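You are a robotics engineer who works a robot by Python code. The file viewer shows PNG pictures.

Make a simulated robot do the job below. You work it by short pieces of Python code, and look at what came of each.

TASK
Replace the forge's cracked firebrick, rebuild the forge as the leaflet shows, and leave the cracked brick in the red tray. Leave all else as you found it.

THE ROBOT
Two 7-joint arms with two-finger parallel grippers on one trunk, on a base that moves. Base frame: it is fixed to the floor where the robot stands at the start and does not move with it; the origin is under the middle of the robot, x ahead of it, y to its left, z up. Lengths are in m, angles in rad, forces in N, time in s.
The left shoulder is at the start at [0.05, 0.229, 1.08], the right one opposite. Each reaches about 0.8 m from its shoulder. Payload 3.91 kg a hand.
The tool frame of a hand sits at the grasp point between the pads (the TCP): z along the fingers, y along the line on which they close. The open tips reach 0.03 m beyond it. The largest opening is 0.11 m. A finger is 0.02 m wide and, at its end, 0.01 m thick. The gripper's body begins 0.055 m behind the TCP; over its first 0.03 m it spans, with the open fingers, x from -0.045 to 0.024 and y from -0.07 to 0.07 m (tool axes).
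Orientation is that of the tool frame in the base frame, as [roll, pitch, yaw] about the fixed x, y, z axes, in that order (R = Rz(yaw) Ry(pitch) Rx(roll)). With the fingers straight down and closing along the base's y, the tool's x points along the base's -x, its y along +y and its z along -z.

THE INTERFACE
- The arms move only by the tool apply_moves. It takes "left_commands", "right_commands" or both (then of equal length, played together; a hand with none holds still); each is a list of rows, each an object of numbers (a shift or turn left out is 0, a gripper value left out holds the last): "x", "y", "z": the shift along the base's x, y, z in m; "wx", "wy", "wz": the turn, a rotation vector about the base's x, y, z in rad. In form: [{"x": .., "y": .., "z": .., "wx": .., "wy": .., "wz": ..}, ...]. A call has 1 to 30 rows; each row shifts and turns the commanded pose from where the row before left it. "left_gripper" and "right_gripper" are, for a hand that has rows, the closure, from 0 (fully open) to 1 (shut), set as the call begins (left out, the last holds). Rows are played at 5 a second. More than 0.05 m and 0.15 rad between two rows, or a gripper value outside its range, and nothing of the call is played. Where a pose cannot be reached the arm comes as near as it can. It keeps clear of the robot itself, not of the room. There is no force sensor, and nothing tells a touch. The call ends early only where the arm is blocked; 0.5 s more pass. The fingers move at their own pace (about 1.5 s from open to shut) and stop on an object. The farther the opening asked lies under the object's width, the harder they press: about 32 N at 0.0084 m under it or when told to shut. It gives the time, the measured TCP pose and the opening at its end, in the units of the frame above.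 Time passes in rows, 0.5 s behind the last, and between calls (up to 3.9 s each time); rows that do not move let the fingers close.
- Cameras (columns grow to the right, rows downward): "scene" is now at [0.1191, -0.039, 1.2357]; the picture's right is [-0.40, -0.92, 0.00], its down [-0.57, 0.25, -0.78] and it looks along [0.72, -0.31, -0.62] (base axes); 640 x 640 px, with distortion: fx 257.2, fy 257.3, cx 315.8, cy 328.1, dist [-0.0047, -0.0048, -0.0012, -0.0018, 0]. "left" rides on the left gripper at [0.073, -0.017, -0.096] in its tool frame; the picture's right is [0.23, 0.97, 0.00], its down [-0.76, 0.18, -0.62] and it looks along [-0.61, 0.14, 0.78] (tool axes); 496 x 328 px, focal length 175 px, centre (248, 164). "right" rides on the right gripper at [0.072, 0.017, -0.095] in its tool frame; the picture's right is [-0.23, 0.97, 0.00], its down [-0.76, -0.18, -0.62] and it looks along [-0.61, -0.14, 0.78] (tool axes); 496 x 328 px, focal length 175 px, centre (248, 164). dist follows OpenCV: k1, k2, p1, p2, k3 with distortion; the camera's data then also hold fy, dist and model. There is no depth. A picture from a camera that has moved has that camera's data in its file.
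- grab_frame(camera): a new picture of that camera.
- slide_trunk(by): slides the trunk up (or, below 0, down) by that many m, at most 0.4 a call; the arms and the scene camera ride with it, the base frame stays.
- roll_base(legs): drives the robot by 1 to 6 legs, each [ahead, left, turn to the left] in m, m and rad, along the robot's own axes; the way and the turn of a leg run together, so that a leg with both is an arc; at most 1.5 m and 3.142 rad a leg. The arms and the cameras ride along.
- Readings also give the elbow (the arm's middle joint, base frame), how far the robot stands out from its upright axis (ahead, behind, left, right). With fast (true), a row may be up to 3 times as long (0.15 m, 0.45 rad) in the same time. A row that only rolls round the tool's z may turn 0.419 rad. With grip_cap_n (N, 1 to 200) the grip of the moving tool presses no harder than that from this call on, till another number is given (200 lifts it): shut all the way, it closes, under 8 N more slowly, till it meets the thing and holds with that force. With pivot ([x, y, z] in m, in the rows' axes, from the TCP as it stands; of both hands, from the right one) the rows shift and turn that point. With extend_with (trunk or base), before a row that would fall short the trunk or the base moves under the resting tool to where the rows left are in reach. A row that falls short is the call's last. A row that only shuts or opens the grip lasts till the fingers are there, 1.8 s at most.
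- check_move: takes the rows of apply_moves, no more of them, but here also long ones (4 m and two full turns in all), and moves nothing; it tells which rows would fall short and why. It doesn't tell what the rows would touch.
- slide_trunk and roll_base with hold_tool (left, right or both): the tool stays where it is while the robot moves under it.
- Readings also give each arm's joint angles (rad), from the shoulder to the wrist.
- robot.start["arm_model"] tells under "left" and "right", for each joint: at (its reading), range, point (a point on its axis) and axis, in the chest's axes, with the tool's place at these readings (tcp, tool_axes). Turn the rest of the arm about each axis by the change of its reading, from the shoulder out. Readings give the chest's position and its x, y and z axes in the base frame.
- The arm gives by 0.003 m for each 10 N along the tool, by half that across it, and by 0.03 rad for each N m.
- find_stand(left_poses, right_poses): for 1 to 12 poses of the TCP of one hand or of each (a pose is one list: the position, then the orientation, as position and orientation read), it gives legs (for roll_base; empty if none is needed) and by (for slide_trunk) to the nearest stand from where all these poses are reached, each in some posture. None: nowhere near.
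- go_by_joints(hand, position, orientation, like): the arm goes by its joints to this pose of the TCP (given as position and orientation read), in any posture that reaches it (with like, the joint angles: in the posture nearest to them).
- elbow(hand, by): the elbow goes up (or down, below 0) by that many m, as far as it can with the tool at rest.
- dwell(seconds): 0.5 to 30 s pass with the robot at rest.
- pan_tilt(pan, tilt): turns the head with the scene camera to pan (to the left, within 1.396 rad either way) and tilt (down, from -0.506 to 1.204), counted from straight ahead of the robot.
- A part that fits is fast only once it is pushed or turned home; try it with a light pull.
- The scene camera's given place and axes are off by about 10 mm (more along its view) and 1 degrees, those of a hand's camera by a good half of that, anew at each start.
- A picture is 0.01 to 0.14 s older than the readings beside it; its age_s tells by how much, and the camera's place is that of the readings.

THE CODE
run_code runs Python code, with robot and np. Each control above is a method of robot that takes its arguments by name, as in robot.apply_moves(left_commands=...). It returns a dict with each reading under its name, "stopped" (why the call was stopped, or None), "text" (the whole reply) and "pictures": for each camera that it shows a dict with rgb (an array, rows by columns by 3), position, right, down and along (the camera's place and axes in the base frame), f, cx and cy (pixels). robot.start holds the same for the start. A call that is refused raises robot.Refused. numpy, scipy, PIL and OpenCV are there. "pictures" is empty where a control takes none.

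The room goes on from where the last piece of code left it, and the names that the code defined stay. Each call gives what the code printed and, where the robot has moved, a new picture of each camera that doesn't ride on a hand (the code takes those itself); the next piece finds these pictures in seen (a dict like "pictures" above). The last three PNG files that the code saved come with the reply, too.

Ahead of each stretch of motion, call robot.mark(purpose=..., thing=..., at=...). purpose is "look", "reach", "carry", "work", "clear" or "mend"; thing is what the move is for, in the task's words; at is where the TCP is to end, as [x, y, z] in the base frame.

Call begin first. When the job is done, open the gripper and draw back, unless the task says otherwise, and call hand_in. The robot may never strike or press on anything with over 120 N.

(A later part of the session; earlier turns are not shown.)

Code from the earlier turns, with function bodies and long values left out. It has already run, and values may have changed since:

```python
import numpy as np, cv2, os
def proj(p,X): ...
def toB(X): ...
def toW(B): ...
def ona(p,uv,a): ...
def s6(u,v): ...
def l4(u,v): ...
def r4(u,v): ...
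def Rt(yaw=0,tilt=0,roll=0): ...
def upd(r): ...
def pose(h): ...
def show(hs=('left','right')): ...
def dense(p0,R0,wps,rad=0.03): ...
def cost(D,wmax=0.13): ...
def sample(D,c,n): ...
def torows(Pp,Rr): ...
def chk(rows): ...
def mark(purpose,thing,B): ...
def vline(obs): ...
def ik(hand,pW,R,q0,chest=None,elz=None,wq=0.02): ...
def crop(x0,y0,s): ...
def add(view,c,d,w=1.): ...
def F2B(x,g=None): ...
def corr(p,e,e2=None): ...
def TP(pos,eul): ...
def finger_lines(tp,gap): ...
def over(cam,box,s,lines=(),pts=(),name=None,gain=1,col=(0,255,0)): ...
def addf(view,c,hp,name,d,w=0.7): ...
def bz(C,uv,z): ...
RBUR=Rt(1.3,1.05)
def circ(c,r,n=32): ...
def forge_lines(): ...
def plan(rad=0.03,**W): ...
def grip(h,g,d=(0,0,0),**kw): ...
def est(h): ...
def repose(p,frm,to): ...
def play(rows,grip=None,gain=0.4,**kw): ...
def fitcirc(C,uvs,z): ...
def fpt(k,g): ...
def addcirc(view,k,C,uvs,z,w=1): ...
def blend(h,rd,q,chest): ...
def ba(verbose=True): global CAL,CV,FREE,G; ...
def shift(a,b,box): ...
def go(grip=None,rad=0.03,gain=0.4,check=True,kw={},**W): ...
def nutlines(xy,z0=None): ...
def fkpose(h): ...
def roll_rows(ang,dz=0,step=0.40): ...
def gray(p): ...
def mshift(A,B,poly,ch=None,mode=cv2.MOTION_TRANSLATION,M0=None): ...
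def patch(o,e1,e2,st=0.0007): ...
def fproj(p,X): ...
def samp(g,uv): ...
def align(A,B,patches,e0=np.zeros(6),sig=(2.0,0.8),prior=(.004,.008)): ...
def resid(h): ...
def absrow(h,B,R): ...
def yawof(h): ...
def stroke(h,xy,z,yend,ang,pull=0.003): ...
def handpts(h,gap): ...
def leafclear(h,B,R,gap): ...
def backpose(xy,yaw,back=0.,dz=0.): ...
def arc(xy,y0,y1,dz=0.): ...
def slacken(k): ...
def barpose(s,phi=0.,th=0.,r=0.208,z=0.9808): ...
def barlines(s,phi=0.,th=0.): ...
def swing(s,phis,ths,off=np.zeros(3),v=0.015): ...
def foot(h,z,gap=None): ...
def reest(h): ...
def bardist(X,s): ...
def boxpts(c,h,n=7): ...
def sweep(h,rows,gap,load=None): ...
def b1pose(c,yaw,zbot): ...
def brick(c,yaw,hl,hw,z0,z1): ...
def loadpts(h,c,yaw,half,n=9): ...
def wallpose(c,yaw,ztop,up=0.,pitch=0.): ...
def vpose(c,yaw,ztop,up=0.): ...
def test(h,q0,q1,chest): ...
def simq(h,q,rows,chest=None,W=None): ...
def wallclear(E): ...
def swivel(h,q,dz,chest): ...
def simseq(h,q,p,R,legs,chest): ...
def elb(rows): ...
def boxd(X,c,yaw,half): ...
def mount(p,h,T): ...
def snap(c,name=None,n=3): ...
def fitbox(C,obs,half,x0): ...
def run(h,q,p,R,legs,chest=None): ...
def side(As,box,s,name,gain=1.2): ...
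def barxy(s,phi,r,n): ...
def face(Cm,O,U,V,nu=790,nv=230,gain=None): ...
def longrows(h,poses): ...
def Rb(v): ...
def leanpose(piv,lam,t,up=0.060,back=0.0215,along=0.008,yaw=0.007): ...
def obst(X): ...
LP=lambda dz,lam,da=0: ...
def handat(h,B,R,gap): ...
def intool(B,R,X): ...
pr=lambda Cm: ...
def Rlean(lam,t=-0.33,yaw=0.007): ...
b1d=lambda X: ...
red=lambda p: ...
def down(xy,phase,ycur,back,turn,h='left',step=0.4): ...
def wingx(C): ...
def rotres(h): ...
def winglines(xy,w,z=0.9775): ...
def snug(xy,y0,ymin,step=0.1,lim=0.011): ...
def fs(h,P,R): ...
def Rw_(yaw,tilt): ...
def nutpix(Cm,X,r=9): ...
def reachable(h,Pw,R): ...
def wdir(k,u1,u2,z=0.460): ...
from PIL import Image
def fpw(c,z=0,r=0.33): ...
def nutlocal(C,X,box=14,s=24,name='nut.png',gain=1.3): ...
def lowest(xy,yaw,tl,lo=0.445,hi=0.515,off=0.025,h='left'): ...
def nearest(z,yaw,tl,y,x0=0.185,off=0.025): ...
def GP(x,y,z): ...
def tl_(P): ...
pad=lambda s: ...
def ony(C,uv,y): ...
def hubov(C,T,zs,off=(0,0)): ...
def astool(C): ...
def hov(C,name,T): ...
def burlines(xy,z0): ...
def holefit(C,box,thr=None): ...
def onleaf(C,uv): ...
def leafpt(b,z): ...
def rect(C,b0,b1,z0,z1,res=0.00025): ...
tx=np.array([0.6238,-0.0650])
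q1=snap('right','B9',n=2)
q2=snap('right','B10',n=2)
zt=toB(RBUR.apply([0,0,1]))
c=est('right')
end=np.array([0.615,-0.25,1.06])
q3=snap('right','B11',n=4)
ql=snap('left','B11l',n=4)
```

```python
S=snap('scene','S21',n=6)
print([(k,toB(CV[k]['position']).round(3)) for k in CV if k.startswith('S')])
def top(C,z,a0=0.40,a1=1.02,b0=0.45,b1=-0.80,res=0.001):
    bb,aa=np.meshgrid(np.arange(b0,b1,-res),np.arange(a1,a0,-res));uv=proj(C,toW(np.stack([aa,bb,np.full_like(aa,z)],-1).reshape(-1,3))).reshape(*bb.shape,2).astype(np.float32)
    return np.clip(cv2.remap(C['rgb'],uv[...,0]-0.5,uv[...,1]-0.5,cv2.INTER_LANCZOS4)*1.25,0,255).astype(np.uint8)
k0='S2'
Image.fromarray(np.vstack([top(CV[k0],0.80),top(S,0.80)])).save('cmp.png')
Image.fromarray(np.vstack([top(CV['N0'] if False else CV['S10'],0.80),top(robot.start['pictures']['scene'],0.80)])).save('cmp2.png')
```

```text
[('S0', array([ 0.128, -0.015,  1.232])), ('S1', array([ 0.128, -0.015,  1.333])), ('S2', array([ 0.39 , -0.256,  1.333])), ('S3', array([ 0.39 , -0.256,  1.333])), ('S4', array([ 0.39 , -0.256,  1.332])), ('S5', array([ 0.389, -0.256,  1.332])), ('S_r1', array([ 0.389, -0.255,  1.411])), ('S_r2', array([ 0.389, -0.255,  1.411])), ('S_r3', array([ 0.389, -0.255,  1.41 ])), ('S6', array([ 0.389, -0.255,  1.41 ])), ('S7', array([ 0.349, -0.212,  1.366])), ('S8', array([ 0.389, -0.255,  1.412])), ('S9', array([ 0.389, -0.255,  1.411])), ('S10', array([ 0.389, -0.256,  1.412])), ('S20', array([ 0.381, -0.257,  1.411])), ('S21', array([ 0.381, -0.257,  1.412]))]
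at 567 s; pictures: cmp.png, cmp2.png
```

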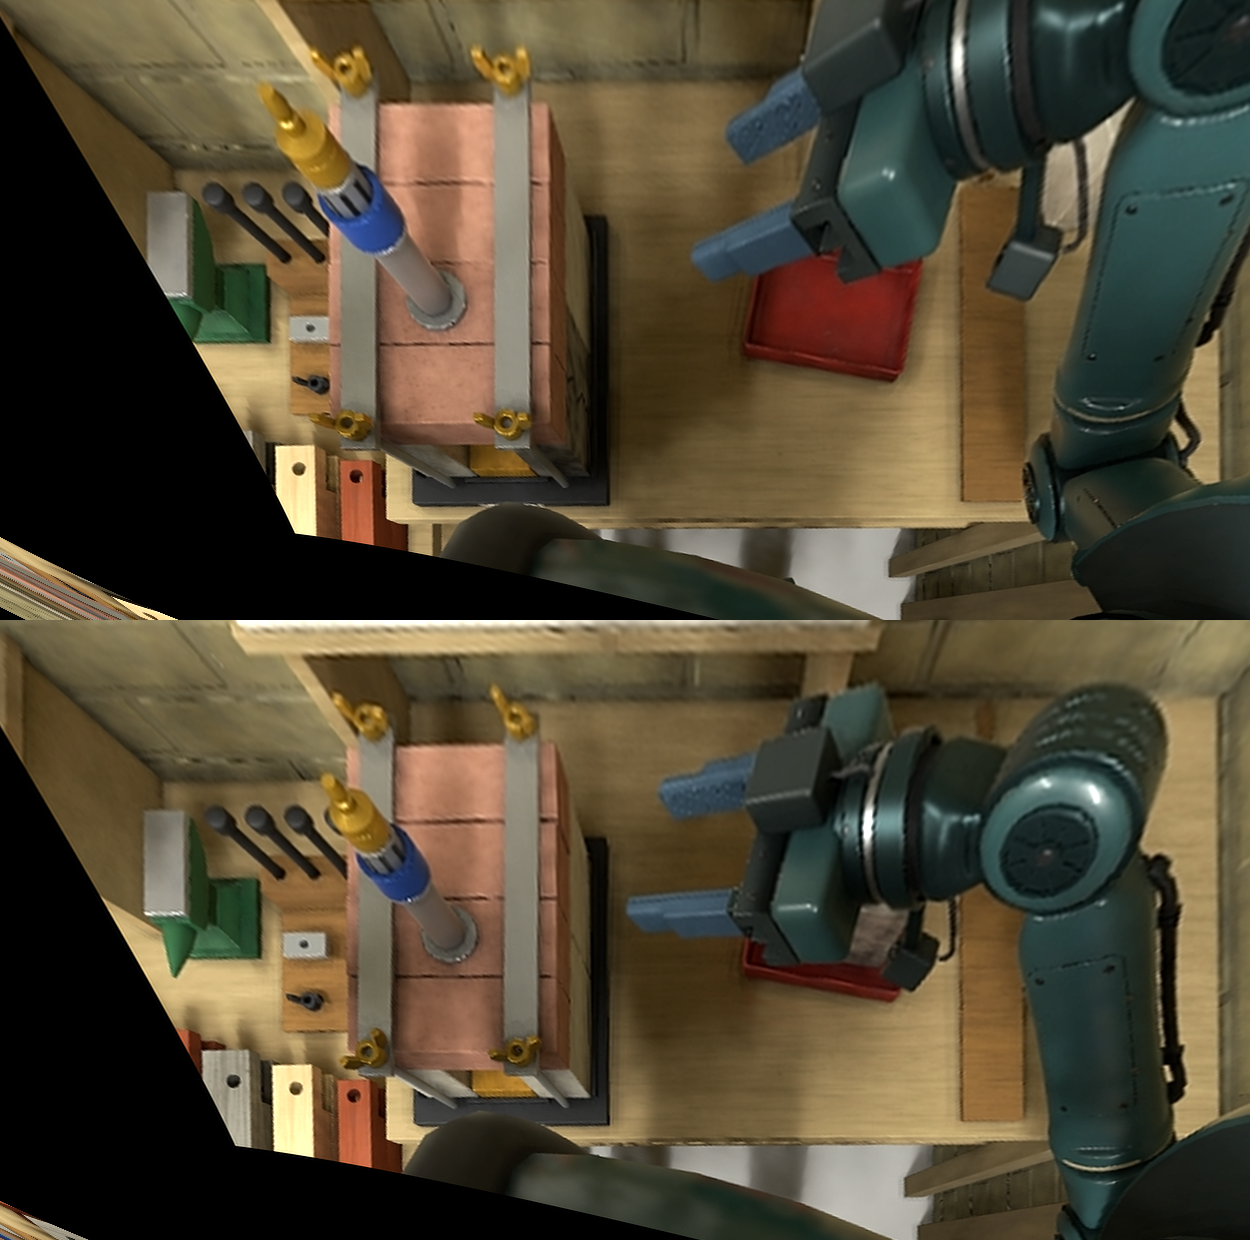

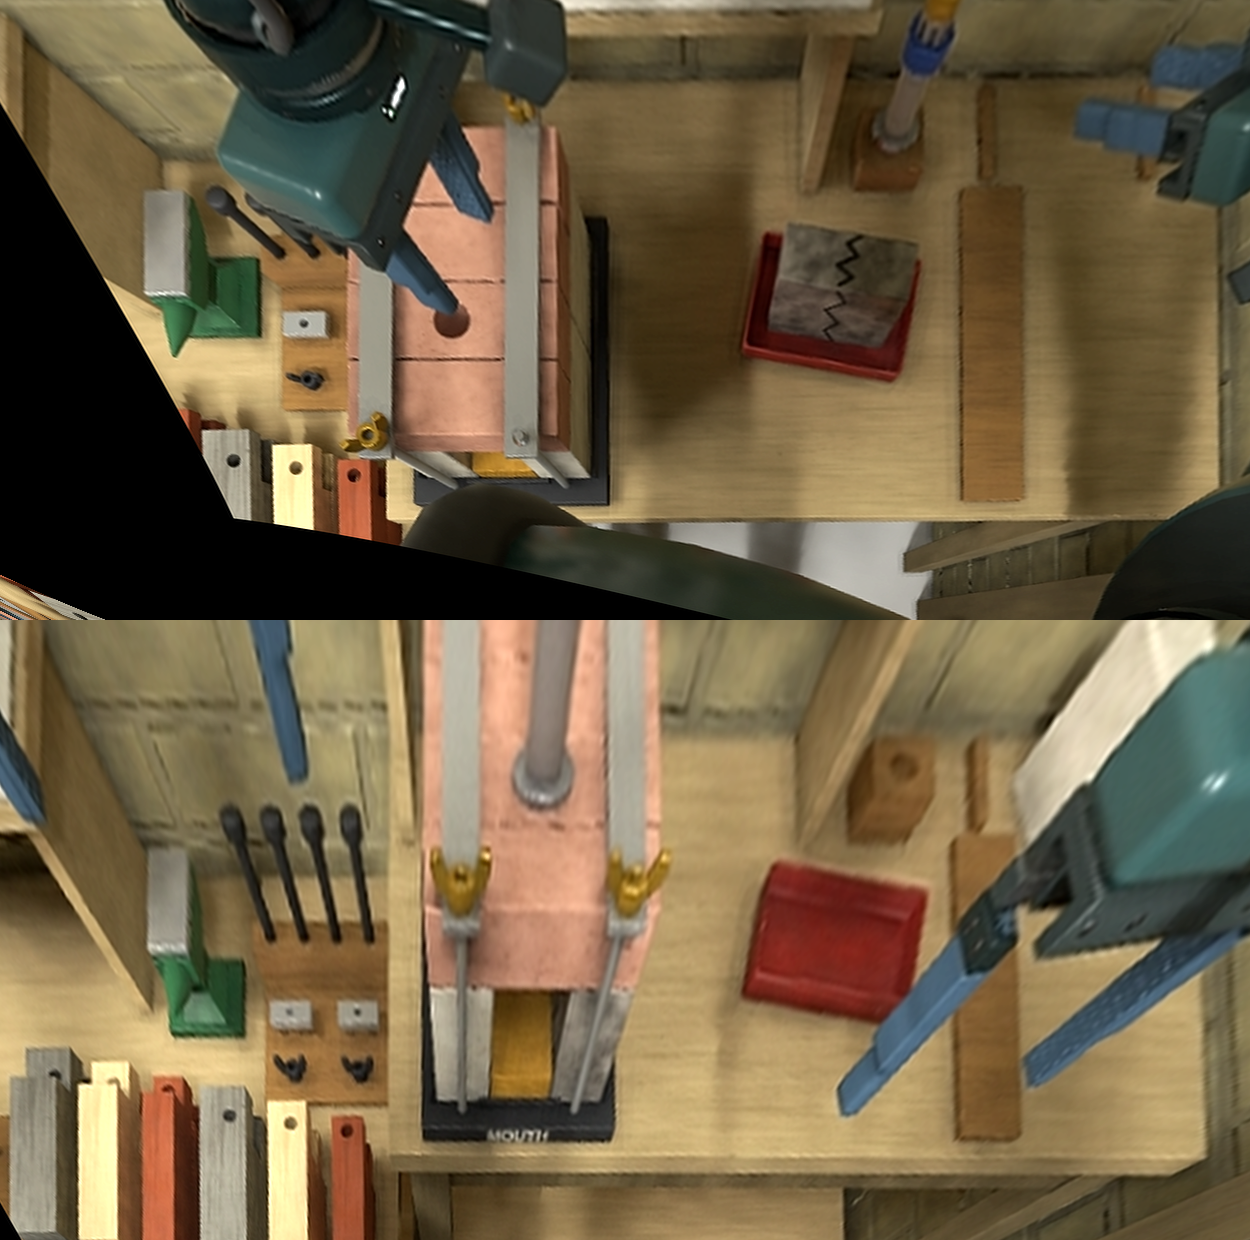

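Request:
hand_in()

```text
Handed in.
```

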